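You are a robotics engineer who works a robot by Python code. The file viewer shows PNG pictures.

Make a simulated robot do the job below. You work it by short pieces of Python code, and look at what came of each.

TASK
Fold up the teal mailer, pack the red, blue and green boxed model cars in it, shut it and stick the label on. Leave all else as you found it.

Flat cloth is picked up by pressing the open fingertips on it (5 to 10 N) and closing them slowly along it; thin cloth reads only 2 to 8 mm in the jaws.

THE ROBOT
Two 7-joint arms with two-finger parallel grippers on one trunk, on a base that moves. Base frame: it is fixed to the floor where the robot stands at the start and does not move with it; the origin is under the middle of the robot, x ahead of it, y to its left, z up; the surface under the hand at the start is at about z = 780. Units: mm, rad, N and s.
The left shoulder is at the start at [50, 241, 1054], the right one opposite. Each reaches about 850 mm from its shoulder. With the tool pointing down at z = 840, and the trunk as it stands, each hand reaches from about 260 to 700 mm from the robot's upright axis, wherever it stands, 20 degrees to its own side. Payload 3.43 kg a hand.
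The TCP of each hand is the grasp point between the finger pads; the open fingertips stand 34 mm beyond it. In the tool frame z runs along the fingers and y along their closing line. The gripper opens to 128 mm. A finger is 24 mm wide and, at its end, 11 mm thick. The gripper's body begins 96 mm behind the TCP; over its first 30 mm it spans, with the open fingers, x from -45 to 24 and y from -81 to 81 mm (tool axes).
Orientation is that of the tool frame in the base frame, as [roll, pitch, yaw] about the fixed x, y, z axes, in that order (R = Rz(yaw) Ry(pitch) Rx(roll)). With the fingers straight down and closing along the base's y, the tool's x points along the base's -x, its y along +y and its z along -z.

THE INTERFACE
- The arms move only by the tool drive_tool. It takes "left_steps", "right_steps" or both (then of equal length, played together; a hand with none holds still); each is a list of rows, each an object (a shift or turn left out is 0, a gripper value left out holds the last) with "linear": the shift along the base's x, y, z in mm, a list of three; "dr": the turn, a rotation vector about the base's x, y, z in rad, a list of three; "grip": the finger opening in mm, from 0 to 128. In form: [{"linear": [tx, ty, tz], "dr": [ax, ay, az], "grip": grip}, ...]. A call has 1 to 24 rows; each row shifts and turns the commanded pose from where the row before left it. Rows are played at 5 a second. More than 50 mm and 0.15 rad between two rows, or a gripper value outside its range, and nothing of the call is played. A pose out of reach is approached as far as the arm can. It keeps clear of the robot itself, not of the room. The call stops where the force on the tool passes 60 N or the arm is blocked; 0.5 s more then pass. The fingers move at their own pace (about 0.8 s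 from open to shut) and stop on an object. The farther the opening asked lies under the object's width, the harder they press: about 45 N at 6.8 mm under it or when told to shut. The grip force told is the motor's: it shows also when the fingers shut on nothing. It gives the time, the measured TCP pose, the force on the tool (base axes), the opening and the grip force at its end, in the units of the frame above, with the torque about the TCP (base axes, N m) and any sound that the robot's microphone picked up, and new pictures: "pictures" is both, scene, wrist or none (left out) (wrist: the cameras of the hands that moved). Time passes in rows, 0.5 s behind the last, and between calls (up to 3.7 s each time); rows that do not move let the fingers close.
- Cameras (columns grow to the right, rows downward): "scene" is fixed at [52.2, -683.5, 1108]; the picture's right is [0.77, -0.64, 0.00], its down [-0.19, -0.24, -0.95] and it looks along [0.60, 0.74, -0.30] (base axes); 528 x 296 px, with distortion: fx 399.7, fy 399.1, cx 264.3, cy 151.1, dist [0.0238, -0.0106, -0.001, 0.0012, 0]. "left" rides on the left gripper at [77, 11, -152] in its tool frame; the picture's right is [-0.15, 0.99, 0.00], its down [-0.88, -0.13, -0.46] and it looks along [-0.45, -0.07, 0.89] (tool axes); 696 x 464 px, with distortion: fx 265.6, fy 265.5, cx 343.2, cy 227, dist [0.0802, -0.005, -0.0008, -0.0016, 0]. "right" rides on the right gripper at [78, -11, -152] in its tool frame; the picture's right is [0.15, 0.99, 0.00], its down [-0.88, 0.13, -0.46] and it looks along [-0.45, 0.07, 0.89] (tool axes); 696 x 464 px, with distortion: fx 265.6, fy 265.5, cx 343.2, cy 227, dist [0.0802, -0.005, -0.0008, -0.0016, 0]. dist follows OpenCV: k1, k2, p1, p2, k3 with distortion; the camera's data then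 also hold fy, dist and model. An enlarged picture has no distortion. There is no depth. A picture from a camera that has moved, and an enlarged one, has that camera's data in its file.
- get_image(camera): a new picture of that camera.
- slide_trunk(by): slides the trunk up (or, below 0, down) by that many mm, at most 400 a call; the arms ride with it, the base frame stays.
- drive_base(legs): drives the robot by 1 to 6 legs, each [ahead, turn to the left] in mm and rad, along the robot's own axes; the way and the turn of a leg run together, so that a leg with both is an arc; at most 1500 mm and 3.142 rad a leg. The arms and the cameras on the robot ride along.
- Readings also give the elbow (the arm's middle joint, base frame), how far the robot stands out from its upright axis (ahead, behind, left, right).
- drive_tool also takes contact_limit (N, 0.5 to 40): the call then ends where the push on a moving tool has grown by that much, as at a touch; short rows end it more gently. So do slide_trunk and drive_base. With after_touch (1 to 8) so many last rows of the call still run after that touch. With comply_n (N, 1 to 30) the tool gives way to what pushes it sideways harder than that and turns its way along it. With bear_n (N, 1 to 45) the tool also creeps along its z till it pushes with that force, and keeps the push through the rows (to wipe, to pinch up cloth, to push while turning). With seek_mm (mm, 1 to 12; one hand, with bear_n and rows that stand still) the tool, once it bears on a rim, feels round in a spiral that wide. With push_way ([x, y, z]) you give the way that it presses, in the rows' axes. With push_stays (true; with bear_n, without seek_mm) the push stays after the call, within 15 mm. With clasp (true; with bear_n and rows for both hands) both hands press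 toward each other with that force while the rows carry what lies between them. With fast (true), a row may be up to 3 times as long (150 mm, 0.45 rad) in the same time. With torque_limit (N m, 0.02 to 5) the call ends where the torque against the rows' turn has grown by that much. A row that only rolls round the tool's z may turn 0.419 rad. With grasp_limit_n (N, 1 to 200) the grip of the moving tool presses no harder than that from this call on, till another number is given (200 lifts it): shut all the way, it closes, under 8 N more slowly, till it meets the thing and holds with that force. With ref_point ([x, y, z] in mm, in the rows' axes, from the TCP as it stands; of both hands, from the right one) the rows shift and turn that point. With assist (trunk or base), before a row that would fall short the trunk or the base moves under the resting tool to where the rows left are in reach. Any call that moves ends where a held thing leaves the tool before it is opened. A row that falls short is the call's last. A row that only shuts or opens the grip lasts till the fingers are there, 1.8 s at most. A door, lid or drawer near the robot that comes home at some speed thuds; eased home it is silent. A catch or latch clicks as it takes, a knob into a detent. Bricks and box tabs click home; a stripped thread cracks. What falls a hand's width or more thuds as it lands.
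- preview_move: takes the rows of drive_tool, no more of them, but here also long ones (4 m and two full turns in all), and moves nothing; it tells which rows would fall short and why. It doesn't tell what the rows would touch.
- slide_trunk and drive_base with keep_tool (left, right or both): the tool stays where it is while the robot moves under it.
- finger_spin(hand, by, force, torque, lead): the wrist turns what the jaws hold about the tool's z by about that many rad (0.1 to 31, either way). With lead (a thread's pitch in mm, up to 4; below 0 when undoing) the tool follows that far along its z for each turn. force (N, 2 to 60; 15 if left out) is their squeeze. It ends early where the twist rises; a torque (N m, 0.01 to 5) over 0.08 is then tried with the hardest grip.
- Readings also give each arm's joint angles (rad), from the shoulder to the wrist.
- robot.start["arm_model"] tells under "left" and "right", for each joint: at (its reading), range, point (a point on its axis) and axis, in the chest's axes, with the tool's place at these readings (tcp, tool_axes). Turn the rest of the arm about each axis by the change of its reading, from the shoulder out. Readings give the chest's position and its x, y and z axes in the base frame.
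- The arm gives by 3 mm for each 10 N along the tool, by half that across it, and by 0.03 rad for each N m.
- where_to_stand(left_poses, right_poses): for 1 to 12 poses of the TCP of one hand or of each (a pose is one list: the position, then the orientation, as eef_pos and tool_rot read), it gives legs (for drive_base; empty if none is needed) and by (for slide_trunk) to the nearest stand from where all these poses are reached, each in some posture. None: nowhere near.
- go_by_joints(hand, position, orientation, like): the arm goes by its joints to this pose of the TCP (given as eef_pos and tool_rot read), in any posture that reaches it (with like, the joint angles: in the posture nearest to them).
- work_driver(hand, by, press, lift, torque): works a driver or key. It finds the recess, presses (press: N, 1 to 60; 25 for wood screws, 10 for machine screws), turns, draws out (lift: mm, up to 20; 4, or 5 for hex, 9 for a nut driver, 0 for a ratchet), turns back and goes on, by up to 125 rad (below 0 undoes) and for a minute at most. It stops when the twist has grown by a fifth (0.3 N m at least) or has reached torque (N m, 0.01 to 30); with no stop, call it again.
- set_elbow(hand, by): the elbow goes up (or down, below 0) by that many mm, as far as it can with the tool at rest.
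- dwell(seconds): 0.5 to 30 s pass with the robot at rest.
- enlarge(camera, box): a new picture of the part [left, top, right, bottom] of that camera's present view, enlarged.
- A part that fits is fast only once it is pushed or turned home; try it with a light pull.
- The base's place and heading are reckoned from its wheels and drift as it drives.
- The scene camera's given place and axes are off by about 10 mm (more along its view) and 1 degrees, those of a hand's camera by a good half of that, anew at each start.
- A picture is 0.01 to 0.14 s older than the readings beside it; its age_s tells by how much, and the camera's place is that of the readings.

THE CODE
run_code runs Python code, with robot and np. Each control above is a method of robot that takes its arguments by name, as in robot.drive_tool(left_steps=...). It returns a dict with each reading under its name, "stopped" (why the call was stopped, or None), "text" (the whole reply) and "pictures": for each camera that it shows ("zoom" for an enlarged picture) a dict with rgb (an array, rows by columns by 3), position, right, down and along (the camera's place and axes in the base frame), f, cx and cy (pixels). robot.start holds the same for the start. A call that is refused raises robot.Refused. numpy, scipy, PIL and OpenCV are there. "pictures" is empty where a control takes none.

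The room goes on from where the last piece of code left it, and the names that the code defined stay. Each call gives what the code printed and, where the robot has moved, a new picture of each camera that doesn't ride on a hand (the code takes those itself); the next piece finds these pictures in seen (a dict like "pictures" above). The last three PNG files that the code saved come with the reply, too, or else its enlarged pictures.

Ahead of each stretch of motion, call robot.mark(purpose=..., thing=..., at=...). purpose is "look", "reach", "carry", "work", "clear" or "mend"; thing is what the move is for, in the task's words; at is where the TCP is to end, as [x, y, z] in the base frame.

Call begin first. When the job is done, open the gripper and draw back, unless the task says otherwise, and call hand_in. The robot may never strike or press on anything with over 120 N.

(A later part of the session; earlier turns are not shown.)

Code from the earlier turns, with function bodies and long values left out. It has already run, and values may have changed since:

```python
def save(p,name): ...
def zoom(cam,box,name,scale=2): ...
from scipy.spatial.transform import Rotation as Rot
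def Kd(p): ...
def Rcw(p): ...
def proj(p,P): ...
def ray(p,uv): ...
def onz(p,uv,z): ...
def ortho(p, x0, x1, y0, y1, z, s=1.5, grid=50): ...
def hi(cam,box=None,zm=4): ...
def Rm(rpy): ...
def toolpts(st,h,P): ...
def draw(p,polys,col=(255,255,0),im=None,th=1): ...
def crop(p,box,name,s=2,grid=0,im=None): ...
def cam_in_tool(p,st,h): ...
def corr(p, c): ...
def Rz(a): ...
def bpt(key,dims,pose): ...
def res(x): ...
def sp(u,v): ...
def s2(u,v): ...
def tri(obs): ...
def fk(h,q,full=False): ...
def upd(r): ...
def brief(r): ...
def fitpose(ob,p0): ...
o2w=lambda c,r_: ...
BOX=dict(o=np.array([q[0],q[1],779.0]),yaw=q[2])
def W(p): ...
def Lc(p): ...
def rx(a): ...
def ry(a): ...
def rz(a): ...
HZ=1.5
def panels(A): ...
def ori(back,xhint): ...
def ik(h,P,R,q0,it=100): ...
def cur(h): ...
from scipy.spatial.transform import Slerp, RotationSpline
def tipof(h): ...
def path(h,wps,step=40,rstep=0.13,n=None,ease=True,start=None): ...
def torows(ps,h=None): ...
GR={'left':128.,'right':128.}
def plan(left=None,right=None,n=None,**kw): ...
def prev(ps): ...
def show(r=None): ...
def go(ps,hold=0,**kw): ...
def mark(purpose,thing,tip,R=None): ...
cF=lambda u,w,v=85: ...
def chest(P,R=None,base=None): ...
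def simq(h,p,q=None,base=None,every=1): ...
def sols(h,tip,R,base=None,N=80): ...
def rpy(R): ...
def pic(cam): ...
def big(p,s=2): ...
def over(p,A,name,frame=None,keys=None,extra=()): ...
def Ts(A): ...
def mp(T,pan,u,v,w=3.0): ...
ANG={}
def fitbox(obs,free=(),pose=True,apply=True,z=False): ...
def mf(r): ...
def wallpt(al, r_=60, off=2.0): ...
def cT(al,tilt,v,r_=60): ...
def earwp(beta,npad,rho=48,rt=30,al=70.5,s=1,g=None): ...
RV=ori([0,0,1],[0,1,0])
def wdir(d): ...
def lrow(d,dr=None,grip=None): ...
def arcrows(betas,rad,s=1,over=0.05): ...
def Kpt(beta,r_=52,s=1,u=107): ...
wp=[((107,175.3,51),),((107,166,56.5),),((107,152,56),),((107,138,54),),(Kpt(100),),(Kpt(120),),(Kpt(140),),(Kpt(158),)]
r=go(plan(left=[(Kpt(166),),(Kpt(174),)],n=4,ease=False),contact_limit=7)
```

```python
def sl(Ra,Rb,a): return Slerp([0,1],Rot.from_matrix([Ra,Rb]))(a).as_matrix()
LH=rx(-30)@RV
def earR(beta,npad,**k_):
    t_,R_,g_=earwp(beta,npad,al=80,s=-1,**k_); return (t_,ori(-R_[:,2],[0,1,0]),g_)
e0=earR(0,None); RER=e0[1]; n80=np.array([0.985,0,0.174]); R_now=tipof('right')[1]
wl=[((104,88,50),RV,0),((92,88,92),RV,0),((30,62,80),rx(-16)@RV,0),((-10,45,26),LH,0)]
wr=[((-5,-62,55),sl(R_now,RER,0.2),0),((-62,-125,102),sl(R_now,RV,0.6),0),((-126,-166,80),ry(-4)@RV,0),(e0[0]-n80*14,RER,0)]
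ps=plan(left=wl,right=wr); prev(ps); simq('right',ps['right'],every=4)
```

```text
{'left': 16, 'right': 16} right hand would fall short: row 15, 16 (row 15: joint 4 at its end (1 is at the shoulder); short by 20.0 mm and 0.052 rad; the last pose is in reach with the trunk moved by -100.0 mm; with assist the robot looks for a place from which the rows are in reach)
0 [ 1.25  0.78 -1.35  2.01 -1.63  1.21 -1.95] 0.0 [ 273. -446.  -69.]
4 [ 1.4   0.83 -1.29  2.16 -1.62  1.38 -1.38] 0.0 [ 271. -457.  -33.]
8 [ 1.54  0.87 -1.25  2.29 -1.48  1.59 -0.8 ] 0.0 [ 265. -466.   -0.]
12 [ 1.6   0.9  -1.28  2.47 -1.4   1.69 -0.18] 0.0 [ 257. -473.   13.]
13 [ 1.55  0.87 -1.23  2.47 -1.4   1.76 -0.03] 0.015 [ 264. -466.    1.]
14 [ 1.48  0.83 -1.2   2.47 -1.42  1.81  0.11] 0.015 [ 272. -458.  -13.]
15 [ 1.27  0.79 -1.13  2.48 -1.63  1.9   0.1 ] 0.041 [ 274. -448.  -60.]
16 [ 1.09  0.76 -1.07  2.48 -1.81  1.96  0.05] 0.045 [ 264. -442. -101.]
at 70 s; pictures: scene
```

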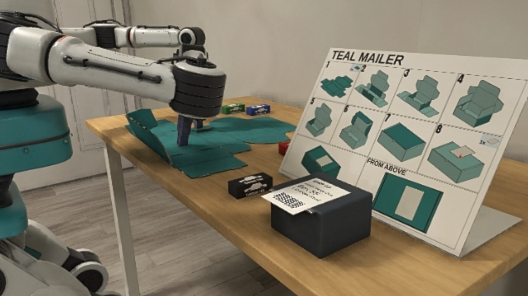

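```python
def earR(beta,npad,**k_):
    t_,R_,g_=earwp(beta,npad,al=88,s=-1,**k_); return (t_,ori(-R_[:,2],[0,1,0]),g_)
e0=earR(0,None); RER=e0[1]
wr=[((-5,-62,55),sl(R_now,RER,0.2),0),((-62,-122,104),sl(R_now,RV,0.6),0),((-120,-162,82),RV,0),((-118,-166,36),RER,0)]
ps=plan(left=wl,right=wr); pr=prev(ps)
if 'every row' in pr['text']:
    mark('reach','front right ear of the teal mailer; left hand to hold the floor',wr[-1][0],RER)
    r=go(ps)
    PR=big(pic('right')); over(PR,dict(ANG,BEl=91),'c1.png',keys=['F','base','FEl','FEr','Sr','BEl'])
    PL=big(pic('left')); over(PL,dict(ANG,BEl=91),'c2.png',keys=['F','base','FEl','FEr','Sr','BEl'])
```

```text
{'left': 16, 'right': 16} every row is in reach
t 74.3 stopped: None
["left joints allow a turn about the tool's z of: [2.443, -3.491]", "right joints allow a turn about the tool's z of: [2.967, -2.967]", 'stops so far: 1, the hardest at 76 N']
left tip [-8.1 41.1 22. ] back [-0.    0.49  0.87] x [ 0.    0.87 -0.49] F [ 0.6 -0.2  0.8] M [-0.04 -0.01 -0.01] op 0.1 34.9 q [ 1.32  0.74 -1.38  1.97  1.63 -1.19 -0.46]
right tip [-118.5 -163.9   20.5] back [-0.02 -0.01  1.  ] x [0.   1.   0.01] F [-0.   0.1  0.7] M [ 0.01 -0.01  0.03] op 0.0 0.0 q [ 1.44  0.89 -1.43  2.46 -1.62  1.65  0.05]
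at 74 s; pictures: scene, c1.png, c2.png
```

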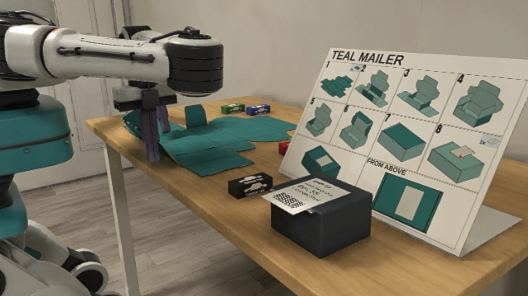

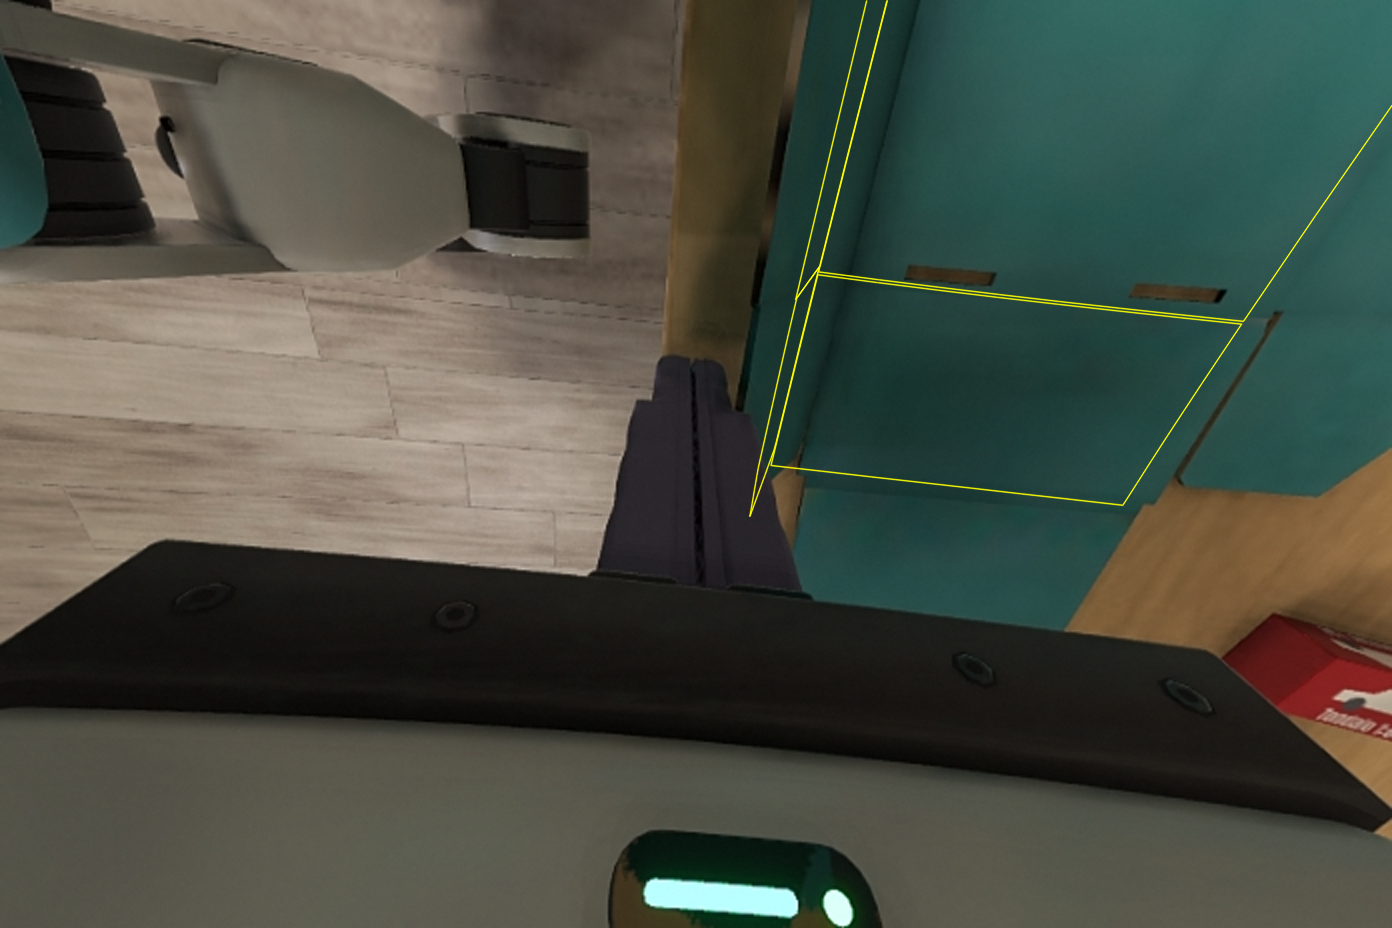

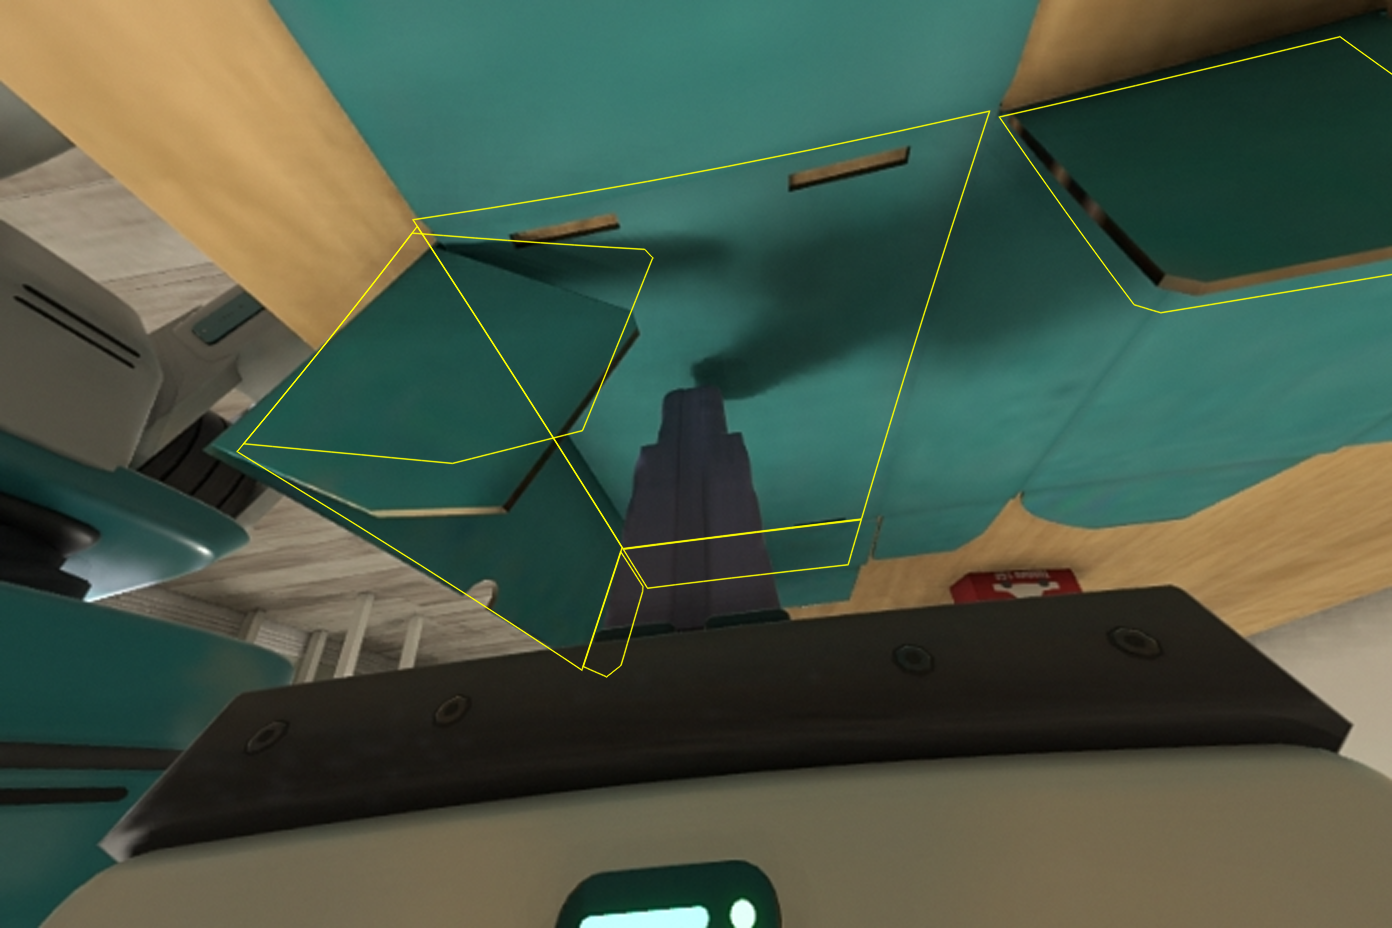

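```python
ANG.update(BEl=91,F=58)
fitbox([(PR,('base',-56.4,-114.3),(907,273)),(PR,('base',-24.8,-114.3),(994,279)),(PR,('base',24.8,-114.3),(1134,291)),(PR,('base',56.4,-114.3),(1222,296)),(PR,('Sr',78,-200.6),(1159,502)),
 (PL,('base',-56.4,114.3),(513,242)),(PL,('base',-24.8,114.3),(617,220)),(PL,('base',24.8,114.3),(790,183)),(PL,('base',56.4,114.3),(908,155)),
 (PL,('F',-155,118,0),(207,449)),(PL,('FEl',-138,190,1.5),(507,511)),(PL,('FEl',-150,166,1.5),(372,515)),(PL,('BEl',84,190,1.5),(1197,288))],free=['F','FEl','BEl'])
mark('work','teal mailer (hold its floor down)',(-14,42,8),LH)
r=go(plan(left=[((-14,42,0),LH,0)],n=5,ease=False),contact_limit=5)
r=upd(robot.drive_tool(left_steps=[{}]*4,bear_n=32,push_way=[0,0,-1],push_stays=True)); show(r)
```

```text
shift [ 6.4 -1.4  0. ] dyaw deg 1.85 {'F': np.float64(57.0), 'FEl': np.float64(97.5), 'BEl': np.float64(87.8)} res mm [1.2 1.9 1.6 2.5 4.1 1.1 0.6 0.7 0.8 3.  0.3 2.3 0.5]
t 75.9 stopped: stopped in row 5 (left hand): the force on the tool changed by as much as was asked; the commanded pose now lies on the row's line, as far along as the tool got
["left joints allow a turn about the tool's z of: [2.443, -3.316]", 'stops so far: 1, the hardest at 76 N', "stopped in row 5 (left hand): the force on the tool changed by as much as was asked; the commanded pose now lies on the row's line, as far along as the tool got"]
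left tip [-15.9  44.7   9.5] back [0.01 0.5  0.86] x [ 0.01  0.86 -0.5 ] F [-0.3  0.1 -0.2] M [ 0.02 -0.02 -0.01] op 0.1 34.8 q [ 1.29  0.76 -1.39  1.98  1.6  -1.16 -0.44]
right tip [-129.9 -158.4   20.7] back [-0.02 -0.01  1.  ] x [0.04 1.   0.01] F [-0.   0.5 -0.1] M [ 0.01  0.02 -0.02] op 0.0 0.1 q [ 1.44  0.89 -1.43  2.46 -1.61  1.65  0.05]
t 76.8 stopped: None
["left joints allow a turn about the tool's z of: [2.443, -3.491]", 'stops so far: 1, the hardest at 76 N']
left tip [-15.8  44.5   9.2] back [0.   0.51 0.86] x [ 0.01  0.86 -0.51] F [-5.4  6.8 31. ] M [ 0.04  0.18 -0.01] op 0.1 34.9 q [ 1.27  0.76 -1.38  1.98  1.59 -1.15 -0.46]
right tip [-131.5 -159.2   19.7] back [-0.02 -0.01  1.  ] x [0.03 1.   0.01] F [-0.   0.2  0.5] M [-0.    0.02 -0.02] op 0.0 0.0 q [ 1.44  0.89 -1.44  2.46 -1.62  1.65  0.05]
at 77 s; pictures: scene
```

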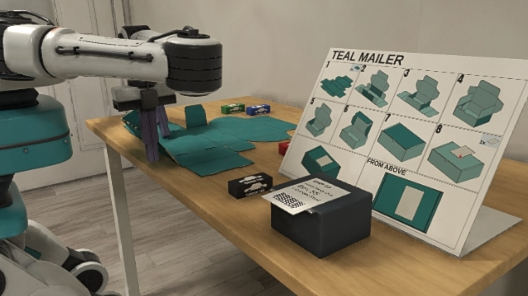

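```python
k_=dict(rt=37)
wp=[((-124,-164,38),RER,0),earR(0,None,**k_),earR(20,-9,**k_),earR(45,-6,**k_),earR(70,-4,**k_),earR(95,-3,**k_),earR(118,-2,**k_),earR(136,-2,**k_),earR(152,-2,**k_),earR(164,-2,**k_)]
mark('work','front right ear of the teal mailer',*wp[-1][:2])
r=go(plan(right=wp,step=12),hold=1)
PR=big(pic('right')); over(PR,dict(ANG,F=88,FEr=164),'c1.png',keys=['F','base','FEr','Sr'])
```

```text
t 81.1 stopped: None
["right joints allow a turn about the tool's z of: [2.967, -2.967]", 'stops so far: 1, the hardest at 76 N']
left tip [-15.7  44.4   9.2] back [0.   0.51 0.86] x [ 0.01  0.86 -0.51] F [-4.7  6.6 32.7] M [-0.    0.21 -0.01] op 0.1 34.9 q [ 1.27  0.76 -1.38  1.98  1.6  -1.15 -0.46]
right tip [-69.9 -76.2  39.5] back [-0.04 -0.    1.  ] x [0. 1. 0.] F [-1.3 -0.4  0.4] M [0.01 0.01 0.  ] op 19.3 1.5 q [ 1.5   0.55 -1.43  2.14 -1.61  1.69  0.04]
at 81 s; pictures: scene, c1.png
```

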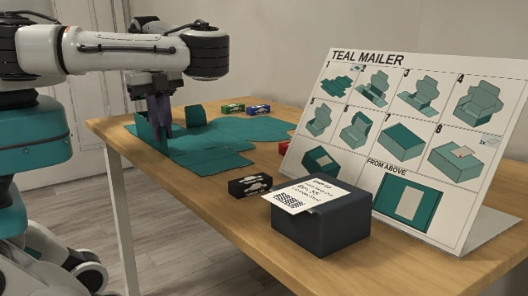

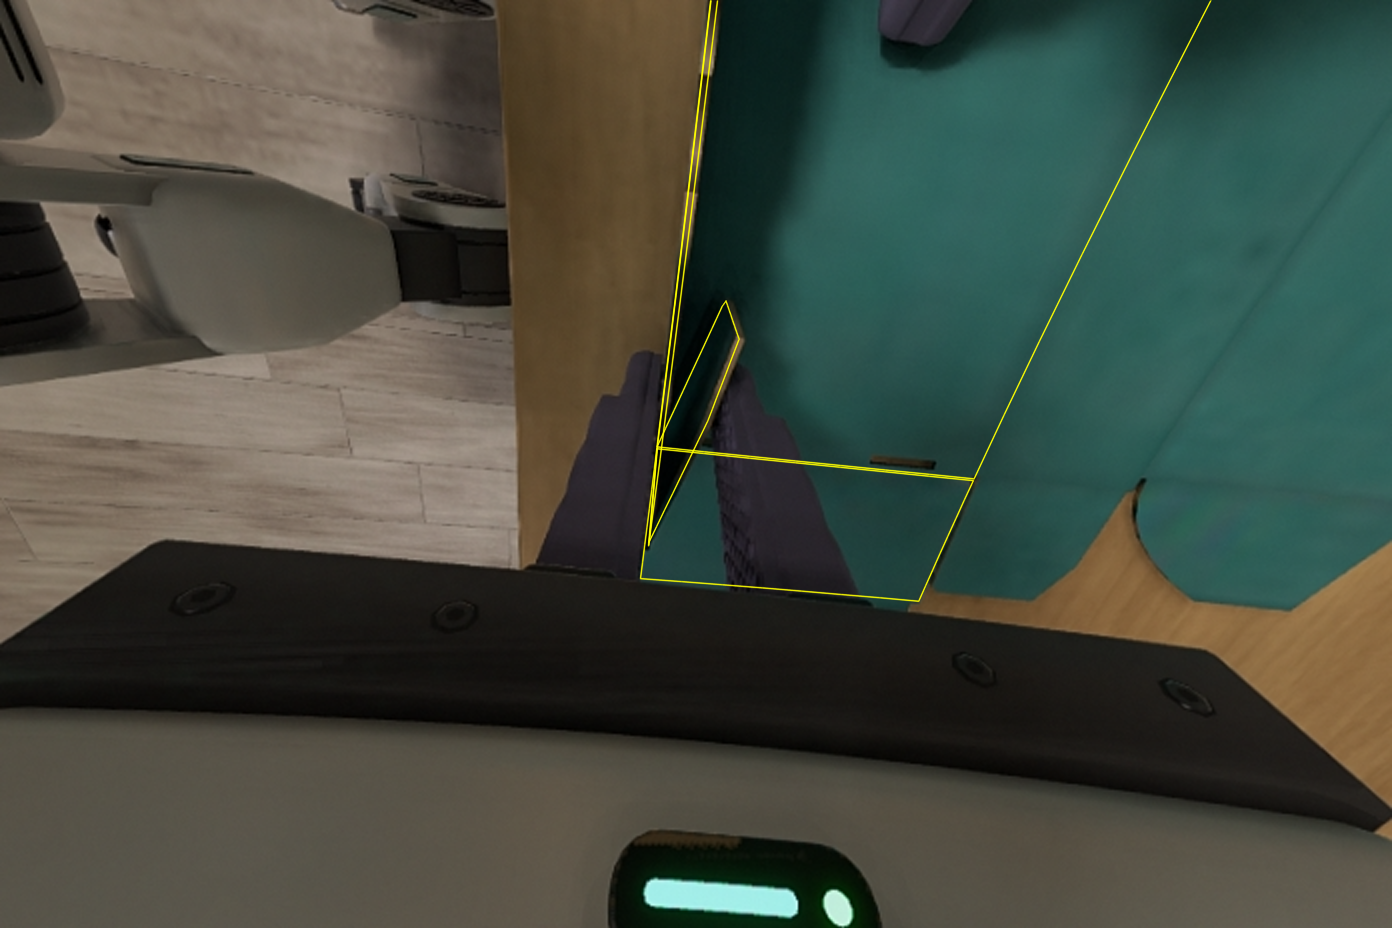

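```python
r=go(plan(right=[earR(171.5,-2,**k_)],n=2,ease=False),hold=2)
t0,_=tipof('right')
mark('reach','back right ear of the teal mailer',(107,-207,6),RV)
r=go(plan(right=[(t0+[9,-4,0],RER,32)],n=2,ease=False))
wp=[(t0+[19,-14,30],RER,52),((-44,-98,98),RV,56),((40,-170,98),RV,0),((100,-206,50),RV,0),((107,-208,8),RV,0)]
r=go(plan(right=wp,step=32))
r=upd(robot.drive_tool(right_steps=[lrow([0,0,-2])]*7,contact_limit=2.5)); show(r)
ANG.update(F=72,FEr=90)
PR=big(pic('right')); over(PR,ANG,'c1.png',keys=['F','base','FEr','Sr','BEr','B','Wr','Ir'])
PL=big(pic('left')); over(PL,ANG,'c2.png',keys=['F','base','FEl','FEr','Sr','BEl'])
```

```text
t 82.8 stopped: None
["right joints allow a turn about the tool's z of: [2.967, -2.967]", 'stops so far: 1, the hardest at 76 N']
left tip [-15.7  44.4   9.2] back [0.   0.51 0.86] x [ 0.01  0.86 -0.51] F [-5.2  6.7 31.9] M [-0.02  0.22 -0.01] op 0.1 35.3 q [ 1.27  0.76 -1.38  1.98  1.6  -1.15 -0.46]
right tip [-73.7 -70.9  38.5] back [-0.03  0.    1.  ] x [-0.  1. -0.] F [ 1.6 -1.   0. ] M [-0.03 -0.21 -0.15] op 11.1 3.8 q [ 1.5   0.52 -1.44  2.14 -1.6   1.7   0.05]
t 84.2 stopped: None
["right joints allow a turn about the tool's z of: [2.967, -2.967]", 'stops so far: 1, the hardest at 76 N']
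left tip [-15.7  44.4   9.2] back [0.   0.51 0.86] x [ 0.01  0.86 -0.51] F [-5.4  6.7 31.1] M [-0.01  0.16 -0.02] op 0.1 34.8 q [ 1.27  0.76 -1.38  1.98  1.6  -1.15 -0.46]
right tip [-66.  -75.4  39. ] back [-0.03 -0.01  1.  ] x [-0.    1.    0.01] F [-0.2  0.3 -0.2] M [-0.01 -0.   -0.01] op 31.8 0.3 q [ 1.49  0.55 -1.43  2.12 -1.6   1.68  0.01]
t 86.9 stopped: None
["right joints allow a turn about the tool's z of: [3.665, -2.269]", 'stops so far: 1, the hardest at 76 N']
left tip [-14.7  43.9   8.2] back [0.   0.51 0.86] x [ 0.02  0.86 -0.51] F [-4.7  5.3 31.2] M [-0.05  0.11 -0.03] op 0.1 35.1 q [ 1.27  0.76 -1.38  1.98  1.59 -1.14 -0.46]
right tip [ 106.  -208.     7.5] back [0.   0.01 1.  ] x [-0.    1.   -0.01] F [-0.1 -0.   0.4] M [ 0.01 -0.02  0.01] op 0.0 34.6 q [ 1.46  0.69 -1.44  1.5  -1.66  1.63 -0.74]
t 88.6 stopped: stopped in row 6 (right hand): the force on the tool changed by as much as was asked; the commanded pose now lies on the row's line, as far along as the tool got
["right joints allow a turn about the tool's z of: [3.665, -2.269]", 'stops so far: 1, the hardest at 76 N', "stopped in row 6 (right hand): the force on the tool changed by as much as was asked; the commanded pose now lies on the row's line, as far along as the tool got"]
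left tip [-14.7  43.9   8.2] back [0.   0.51 0.86] x [ 0.02  0.86 -0.51] F [-3.3  5.4 30.9] M [-0.06  0.1   0.  ] op 0.1 34.9 q [ 1.27  0.76 -1.38  1.98  1.59 -1.14 -0.46]
right tip [ 106.6 -207.     0. ] back [0.   0.01 1.  ] x [-0.  1. -0.] F [-0.3  0.8  0.4] M [0.   0.   0.01] op 0.0 34.6 q [ 1.44  0.68 -1.45  1.5  -1.67  1.61 -0.75]
at 89 s; pictures: scene, c1.png, c2.png
```

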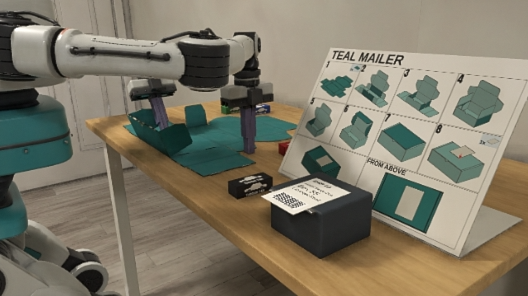

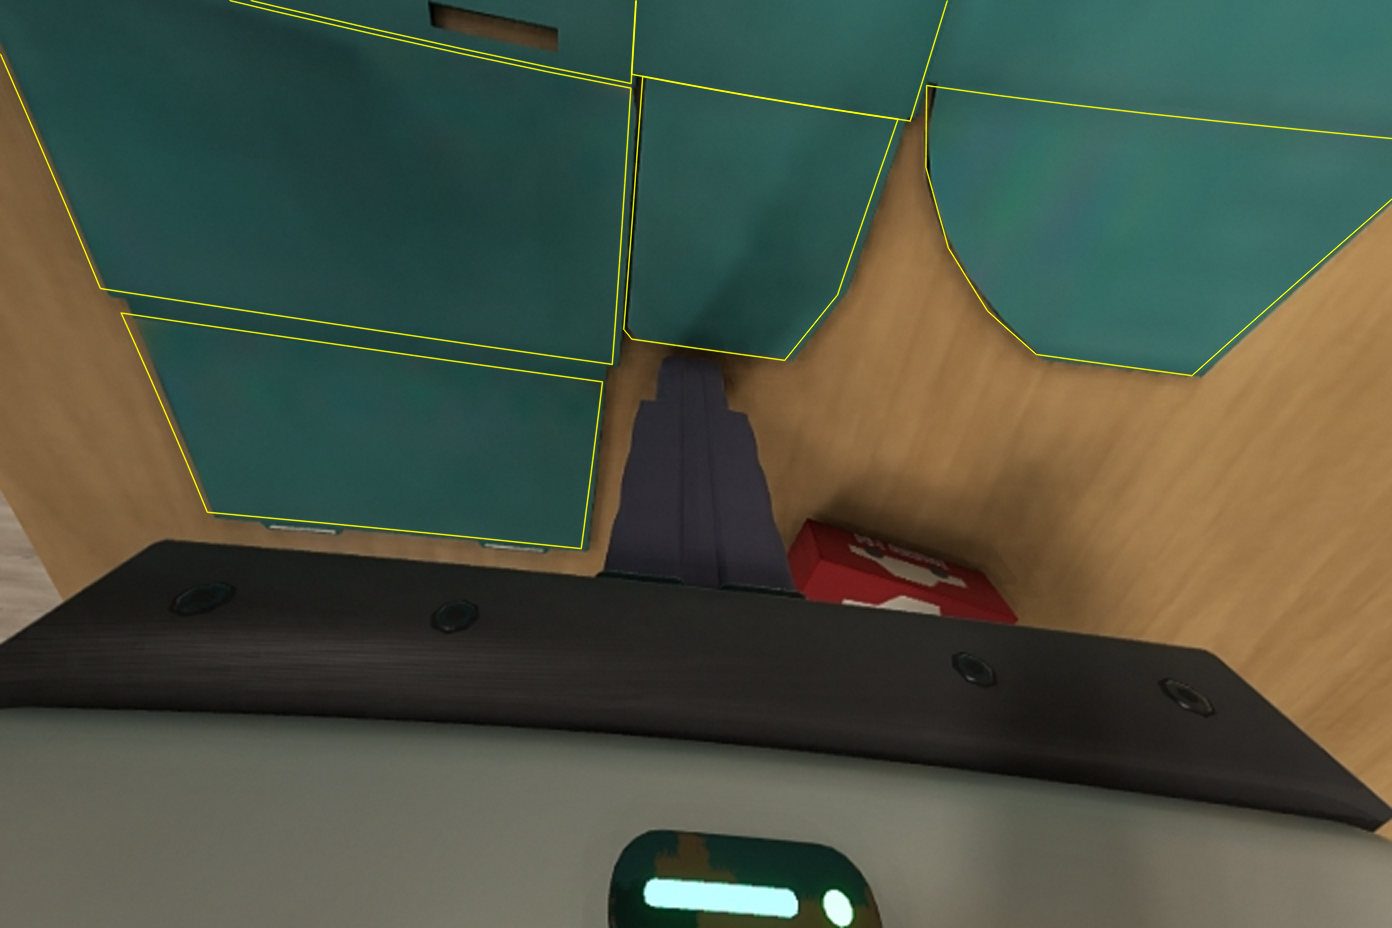

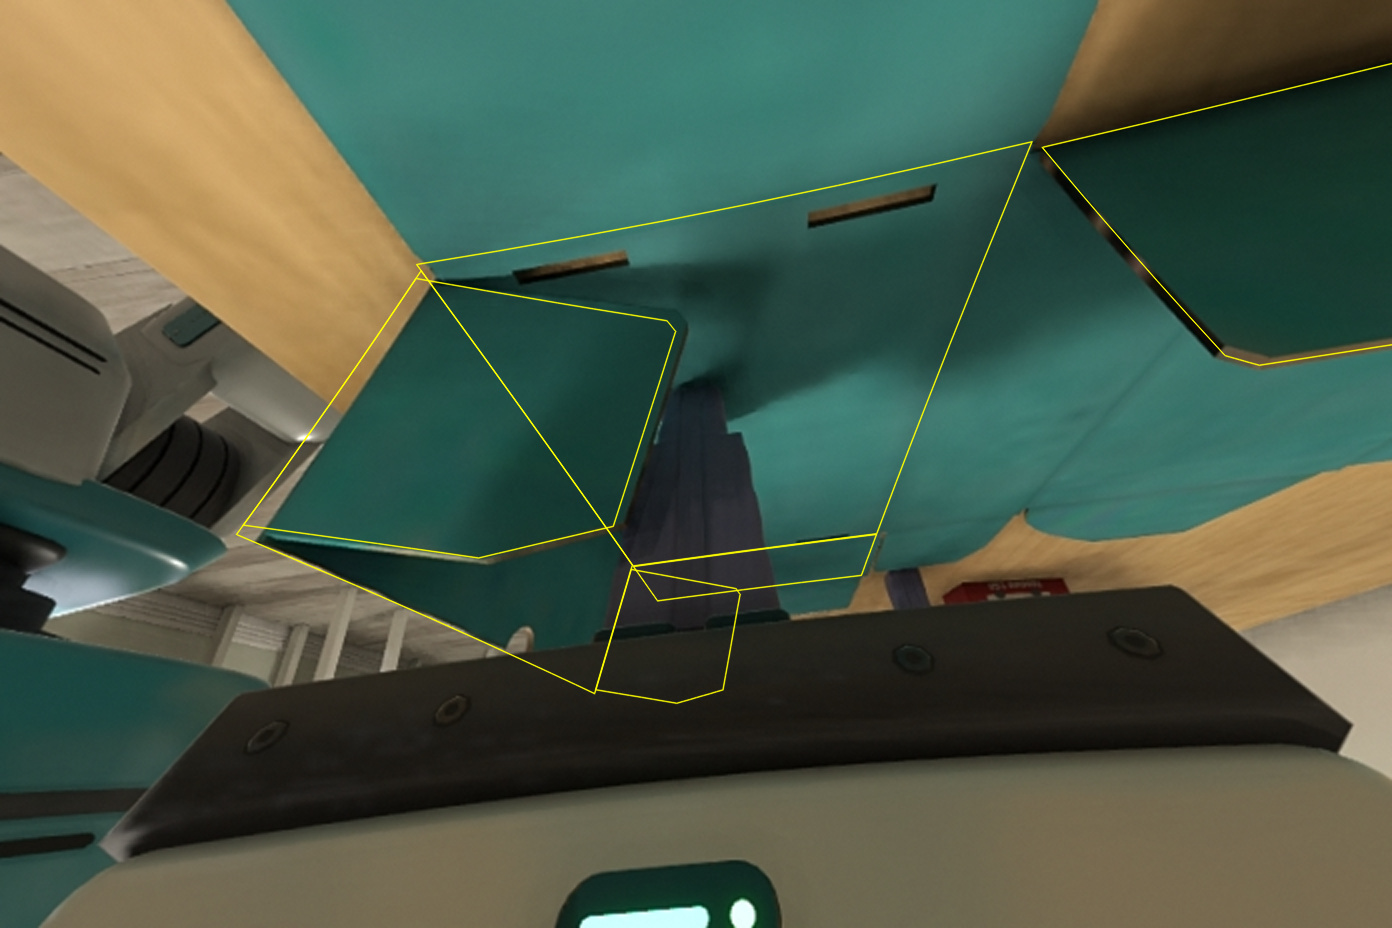

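```python
mark('work','back right ear of the teal mailer',Kpt(172,s=-1),RV)
r=upd(robot.drive_tool(right_steps=[lrow([0,2,0]),lrow([0,2,0]),{},{},{},{}],bear_n=7,push_way=wdir([0,1,0]))); show(r); mf(r)
F=np.array(r['right_mean force'])@Rz(BOX['yaw'])
if F[1]<-5 and F[2]<3 and tipof('right')[0][1]>-203.5:
    r=upd(robot.drive_tool(right_steps=arcrows([0,2.5,6.5,11.5,17,23,29,35],71,s=-1),bear_n=7,push_way=wdir([0,1,0]))); show(r)
PR=big(pic('right')); over(PR,dict(ANG,BEr=37),'c1.png',keys=['base','Sr','BEr','B','Wr','Ir'])
```

```text
t 89.9 stopped: None
["right joints allow a turn about the tool's z of: [3.665, -2.269]", 'stops so far: 1, the hardest at 76 N']
left tip [-14.7  43.8   8.2] back [0.   0.51 0.86] x [ 0.02  0.86 -0.51] F [-3.4  6.2 31.4] M [-0.02  0.12  0.  ] op 0.1 34.7 q [ 1.27  0.76 -1.38  1.98  1.59 -1.14 -0.46]
right tip [ 107.7 -201.3    0. ] back [-0.    0.02  1.  ] x [ 0.    1.   -0.02] F [ 0.  -8.5  2. ] M [-0.23 -0.01 -0.01] op 0.0 34.8 q [ 1.45  0.66 -1.45  1.49 -1.68  1.62 -0.73]
{'left': array([-3.56,  6.2 , 31.04]), 'right': array([-0.28, -8.08,  1.06])}
t 91.7 stopped: None
["right joints allow a turn about the tool's z of: [3.665, -2.269]", 'stops so far: 1, the hardest at 76 N']
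left tip [-14.6  43.8   8.3] back [0.   0.52 0.86] x [ 0.02  0.86 -0.52] F [-2.3  5.1 31.4] M [-0.07  0.12 -0.02] op 0.1 34.7 q [ 1.27  0.76 -1.38  1.98  1.59 -1.14 -0.46]
right tip [ 106.1 -187.6   41.5] back [0.   0.01 1.  ] x [-0.    1.   -0.01] F [-0.2 -1.9  1. ] M [-0.09  0.02  0.02] op 0.0 34.3 q [ 1.51  0.64 -1.42  1.49 -1.63  1.69 -0.71]
at 92 s; pictures: scene, c1.png
```

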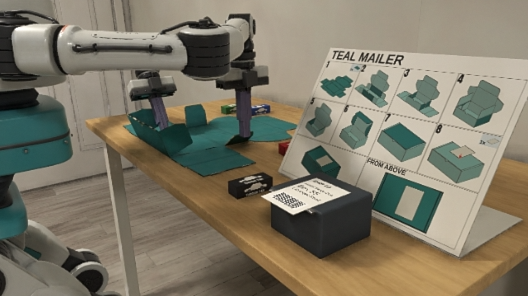

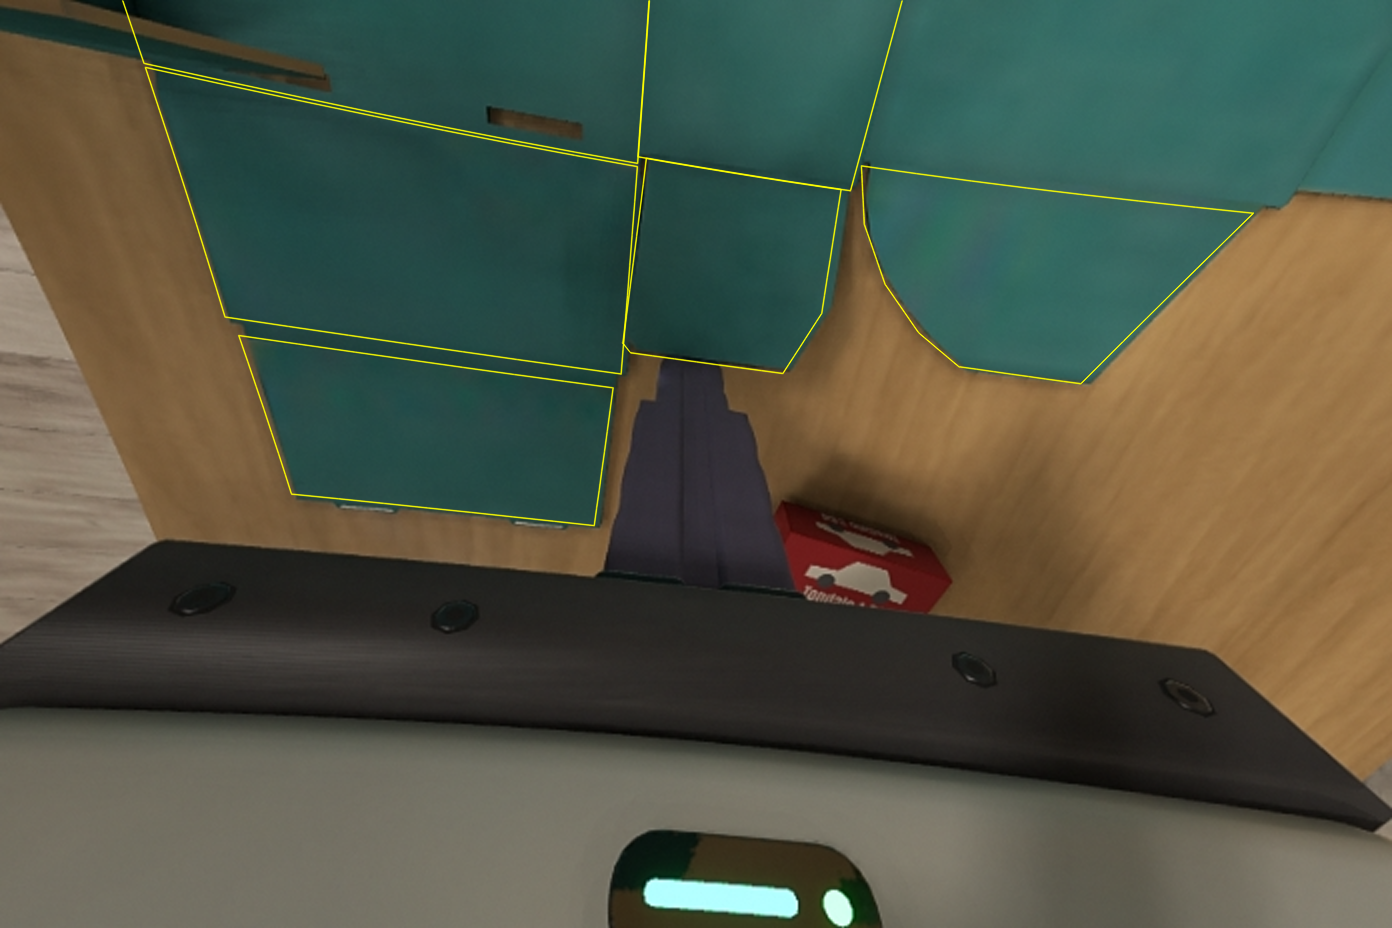

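```python
wp=[((107,-175.5,51),),((107,-166,56.5),),((107,-152,56),),((107,-138,54),),(Kpt(100,s=-1),),(Kpt(120,s=-1),),(Kpt(140,s=-1),),(Kpt(158,s=-1),)]
r=go(plan(right=wp,step=13))
r=go(plan(right=[(Kpt(166,s=-1),),(Kpt(175,s=-1),)],n=4,ease=False),contact_limit=7)
PR=big(pic('right')); over(PR,dict(ANG,BEr=173),'c1.png',keys=['base','Sr','BEr','B','Wr','FEr'])
```

```text
t 94.9 stopped: None
["right joints allow a turn about the tool's z of: [3.491, -2.443]", 'stops so far: 1, the hardest at 76 N']
left tip [-14.6  43.8   8.3] back [0.   0.52 0.86] x [ 0.02  0.86 -0.52] F [-3.8  5.2 31.3] M [-0.07  0.16 -0.02] op 0.1 34.5 q [ 1.27  0.76 -1.38  1.98  1.59 -1.14 -0.46]
right tip [108.  -81.2  21.7] back [-0.  0.  1.] x [-0.  1. -0.] F [-1.   0.   1.2] M [ 0.03  0.01 -0.03] op 0.0 35.2 q [ 1.49  0.37 -1.44  1.37 -1.66  1.66 -0.56]
t 96.1 stopped: None
["right joints allow a turn about the tool's z of: [3.491, -2.443]", 'stops so far: 1, the hardest at 76 N']
left tip [-14.6  43.8   8.3] back [-0.    0.52  0.86] x [ 0.02  0.86 -0.52] F [-1.6  4.5 30. ] M [-0.04  0.13 -0.04] op 0.1 34.6 q [ 1.27  0.76 -1.38  1.98  1.59 -1.14 -0.46]
right tip [105.9 -81.3   9. ] back [-0.  0.  1.] x [-0.  1. -0.] F [-2.8 -0.8  6.4] M [0.04 0.07 0.02] op 0.0 35.1 q [ 1.47  0.36 -1.46  1.37 -1.68  1.64 -0.56]
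at 96 s; pictures: scene, c1.png
```

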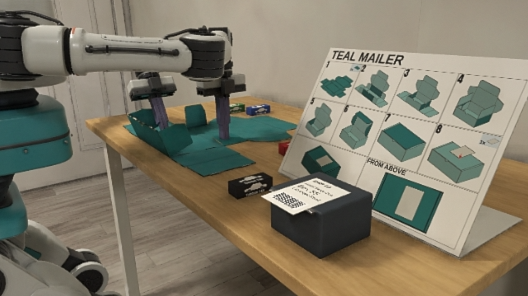

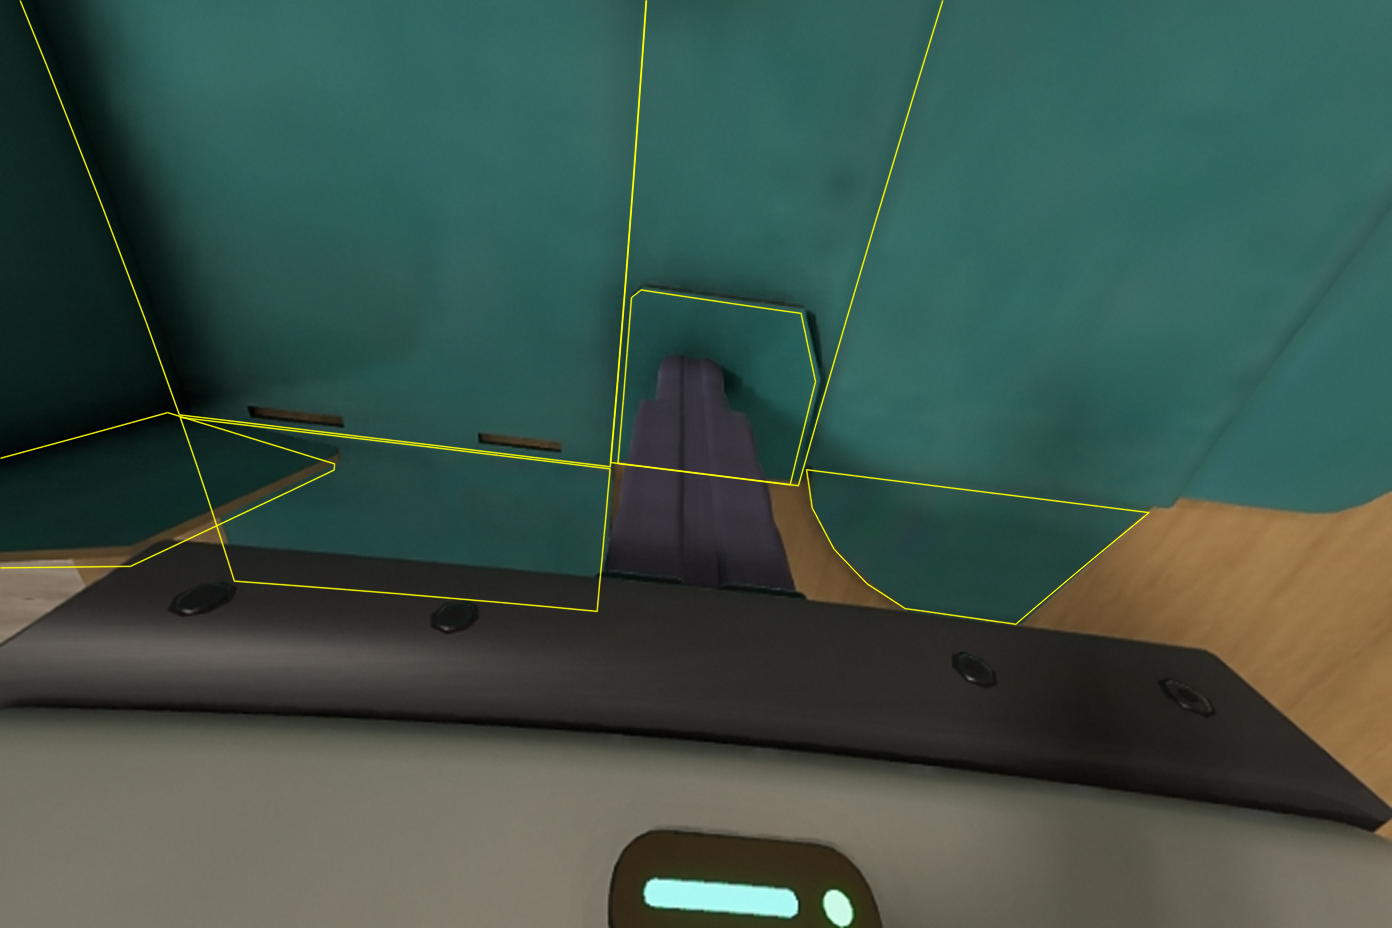

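```python
def handle(al,g0=69,r_=31,l_=22,v=-118.5,back=0):
    a=np.radians(al); g=np.radians(al+g0); b=np.array([np.cos(g),0,np.sin(g)])
    t=np.array([78+r_*np.cos(a)-l_*np.sin(a),v,HZ+r_*np.sin(a)+l_*np.cos(a)])+b*back
    return t,ori(b,[-1,0,0])
hp=handle(0,back=68); h0=handle(0); print(hp[0])
w1=[((110,-92,58),sl(RV,h0[1],0.25),0),((120,-108,98),sl(RV,h0[1],0.65),15),(hp[0],hp[1],34)]
ps=plan(right=w1); prev(ps)
allp=path('right',w1+[h0]+[handle(a) for a in range(8,70,8)],n=24,ease=False); simq('right',allp,every=2)
print(robot.preview_move(right_steps=torows(allp))['text'])
```

```text
[ 133.369 -118.5     86.983]
{'right': 14} every row is in reach
0 [ 1.47  0.37 -1.46  1.38 -1.68  1.63 -0.56] 0.0 [ 345. -336.  -28.]
2 [ 1.51  0.38 -1.41  1.32 -1.59  1.69 -0.86] 0.0 [ 345. -339.  -14.]
4 [ 1.55  0.37 -1.38  1.22 -1.53  1.75 -1.16] 0.0 [ 346. -335.   -4.]
6 [ 1.58  0.33 -1.37  1.1  -1.48  1.82 -1.47] 0.0 [ 349. -324.    6.]
8 [ 1.6   0.28 -1.36  0.95 -1.46  1.89 -1.79] 0.0 [ 353. -307.   13.]
10 [ 1.61  0.2  -1.38  0.76 -1.47  1.95 -2.13] 0.0 [ 357. -282.   16.]
12 [ 1.64  0.07 -1.48  0.49 -1.44  1.98 -2.53] 0.0 [ 360. -243.   24.]
14 [ 1.61  0.1  -1.64  0.57 -1.31  1.89 -2.62] 0.001 [ 360. -253.   12.]
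16 [ 1.6   0.32 -1.64  1.06 -1.35  1.7  -2.38] 0.0 [ 350. -321.    9.]
18 [ 1.66  0.5  -1.66  1.49 -1.5   1.52 -2.14] 0.0 [ 331. -372.   23.]
20 [ 1.7   0.61 -1.7   1.83 -1.73  1.4  -1.89] 0.0 [ 313. -403.   31.]
22 [ 1.71  0.68 -1.77  2.1  -2.05  1.37 -1.62] 0.0 [ 302. -420.   30.]
24 [ 1.66  0.68 -1.88  2.3  -2.44  1.45 -1.36] 0.0 [ 303. -421.   17.]
every row is in reach
at 96 s; pictures: scene
```

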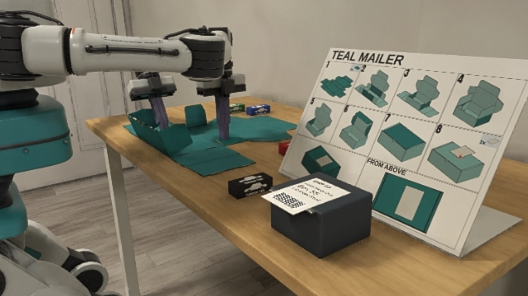

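```python
mark('reach','back right ear of the teal mailer',*h0)
r=go(ps)
ANG.update(BEr=90)
PR=big(pic('right')); over(PR,ANG,'c1.png',keys=['base','Sr','BEr','B','FEr','F','BEl'])
```

```text
t 99.9 stopped: None
["right joints allow a turn about the tool's z of: [5.76, -0.175]", 'stops so far: 1, the hardest at 76 N']
left tip [-14.5  43.8   8.2] back [0.   0.52 0.86] x [ 0.02  0.86 -0.52] F [-3.8  5.8 34. ] M [-0.05  0.13 -0.01] op 0.1 34.5 q [ 1.26  0.76 -1.39  1.97  1.58 -1.13 -0.47]
right tip [ 134.3 -114.7   84.9] back [0.35 0.01 0.94] x [-0.94 -0.    0.35] F [ 0.5  0.9 -0.8] M [-0.01 -0.    0.  ] op 34.4 0.1 q [ 1.62 -0.02 -1.46  0.32 -1.53  1.99 -2.74]
at 100 s; pictures: scene, c1.png
```

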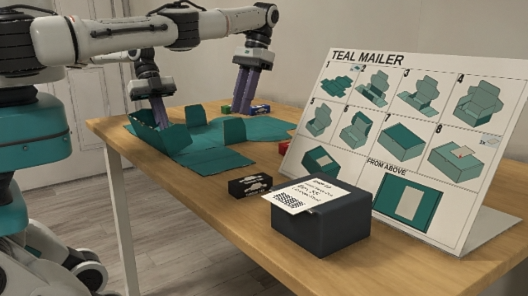

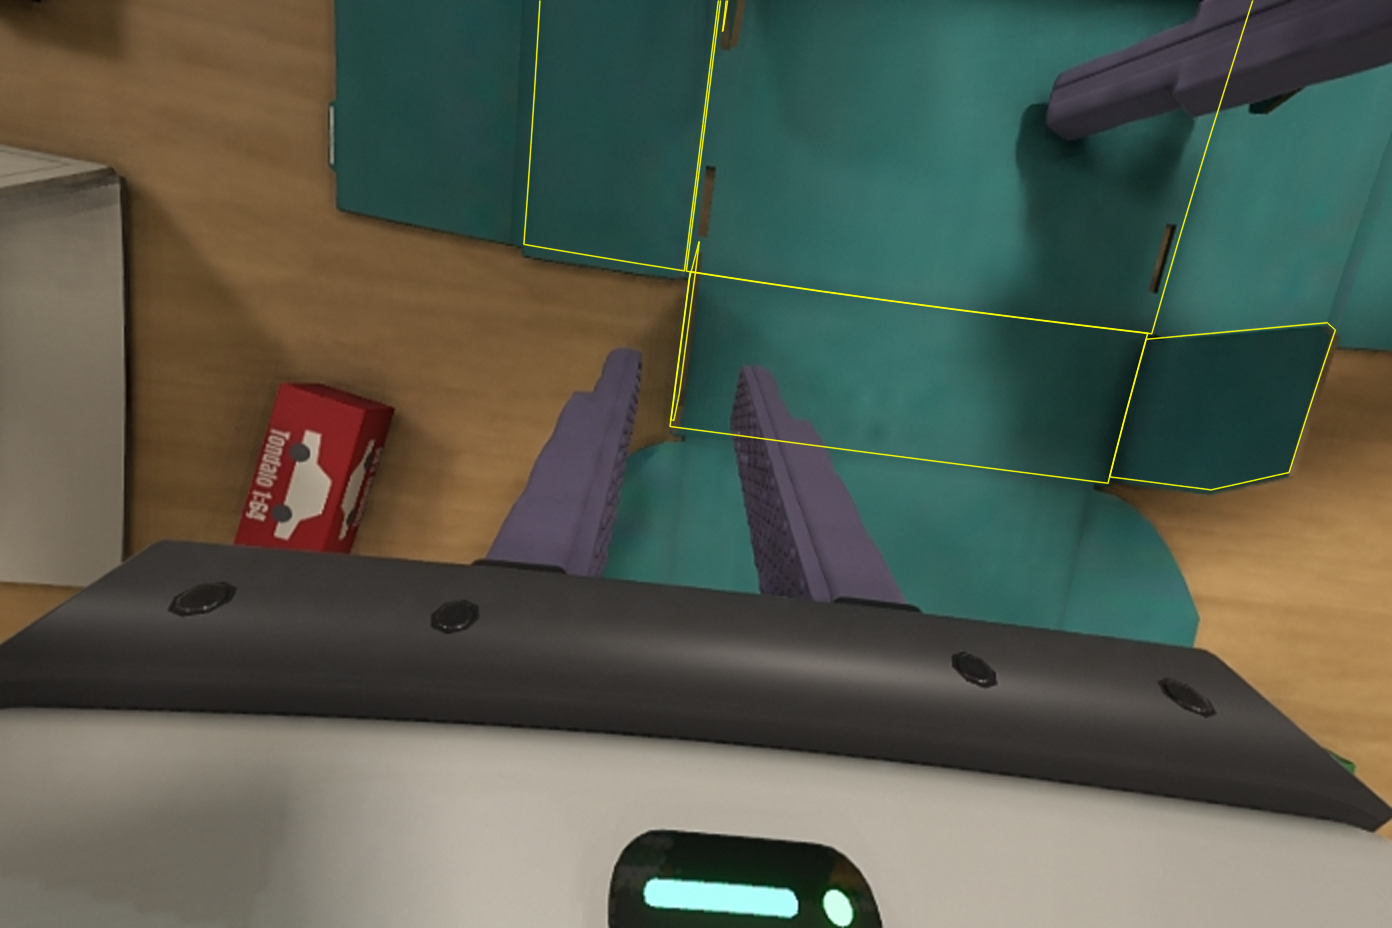

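```python
def hnd(al,**k_):
    t_,R_=handle(al,v=-117.5,**k_); return (t_+[1.5,0,0],R_)
r=go(plan(right=[hnd(0,back=30)+(26,),hnd(0)+(16,)],step=18))
e_=hnd(0)[0]-tipof('right')[0]; print(e_)
r=upd(robot.drive_tool(right_steps=[{'grip':0}],grasp_limit_n=18)); GR['right']=0; show(r)
mark('work','back wall of the teal mailer',*hnd(69))
r=go(plan(right=[hnd(a) for a in (6,14,22,30)],n=7),hold=2); mf(r)
z=zoom('scene',[100,70,320,194],'c1.png')
```

```text
t 101.9 stopped: None
["right joints allow a turn about the tool's z of: [5.585, -0.349]", 'stops so far: 1, the hardest at 76 N']
left tip [-14.5  43.7   8.2] back [0.   0.52 0.86] x [ 0.02  0.86 -0.52] F [-4.6  6.4 34. ] M [-0.02  0.12 -0.04] op 0.1 35.1 q [ 1.26  0.76 -1.39  1.97  1.58 -1.13 -0.47]
right tip [ 110.2 -119.5   21.9] back [ 0.36 -0.    0.93] x [-0.93 -0.    0.36] F [-0.5 -0.7  0.3] M [-0.02  0.01 -0.01] op 15.5 0.1 q [ 1.48  0.16 -1.44  0.71 -1.51  1.9  -2.55]
[0.329 1.98  1.574]
t 102.6 stopped: None
["right joints allow a turn about the tool's z of: [5.585, -0.349]", 'stops so far: 1, the hardest at 76 N']
left tip [-14.5  43.6   8.3] back [-0.    0.52  0.86] x [ 0.02  0.86 -0.52] F [-4.1  5.3 33.3] M [-0.05  0.15 -0.06] op 0.1 34.7 q [ 1.26  0.76 -1.39  1.97  1.58 -1.13 -0.47]
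right tip [ 110.6 -116.2   22.9] back [ 0.36 -0.01  0.93] x [-0.93 -0.    0.36] F [-0.8  0.   0. ] M [ 0.01 -0.2   0.07] op 2.6 20.2 q [ 1.48  0.17 -1.44  0.72 -1.5   1.89 -2.55]
t 104.5 stopped: None
["right joints allow a turn about the tool's z of: [5.061, -0.873]", 'stops so far: 1, the hardest at 76 N']
left tip [-14.7  43.7   8.7] back [0.   0.52 0.86] x [ 0.02  0.86 -0.52] F [-3.2  4.4 33.5] M [-0.09  0.13 -0.08] op 0.1 35.1 q [ 1.26  0.76 -1.39  1.97  1.58 -1.13 -0.47]
right tip [  94.5 -118.7   36. ] back [-0.15 -0.01  0.99] x [-0.99  0.   -0.15] F [ 2.4  2.2 -4.3] M [0.06 0.21 0.19] op 2.5 19.0 q [ 1.48  0.57 -1.44  1.69 -1.77  1.6  -2.02]
{'left': array([-3.74,  4.47, 33.42]), 'right': array([ 0.99,  3.13, -3.56])}
at 105 s; pictures: scene, c1.png
```

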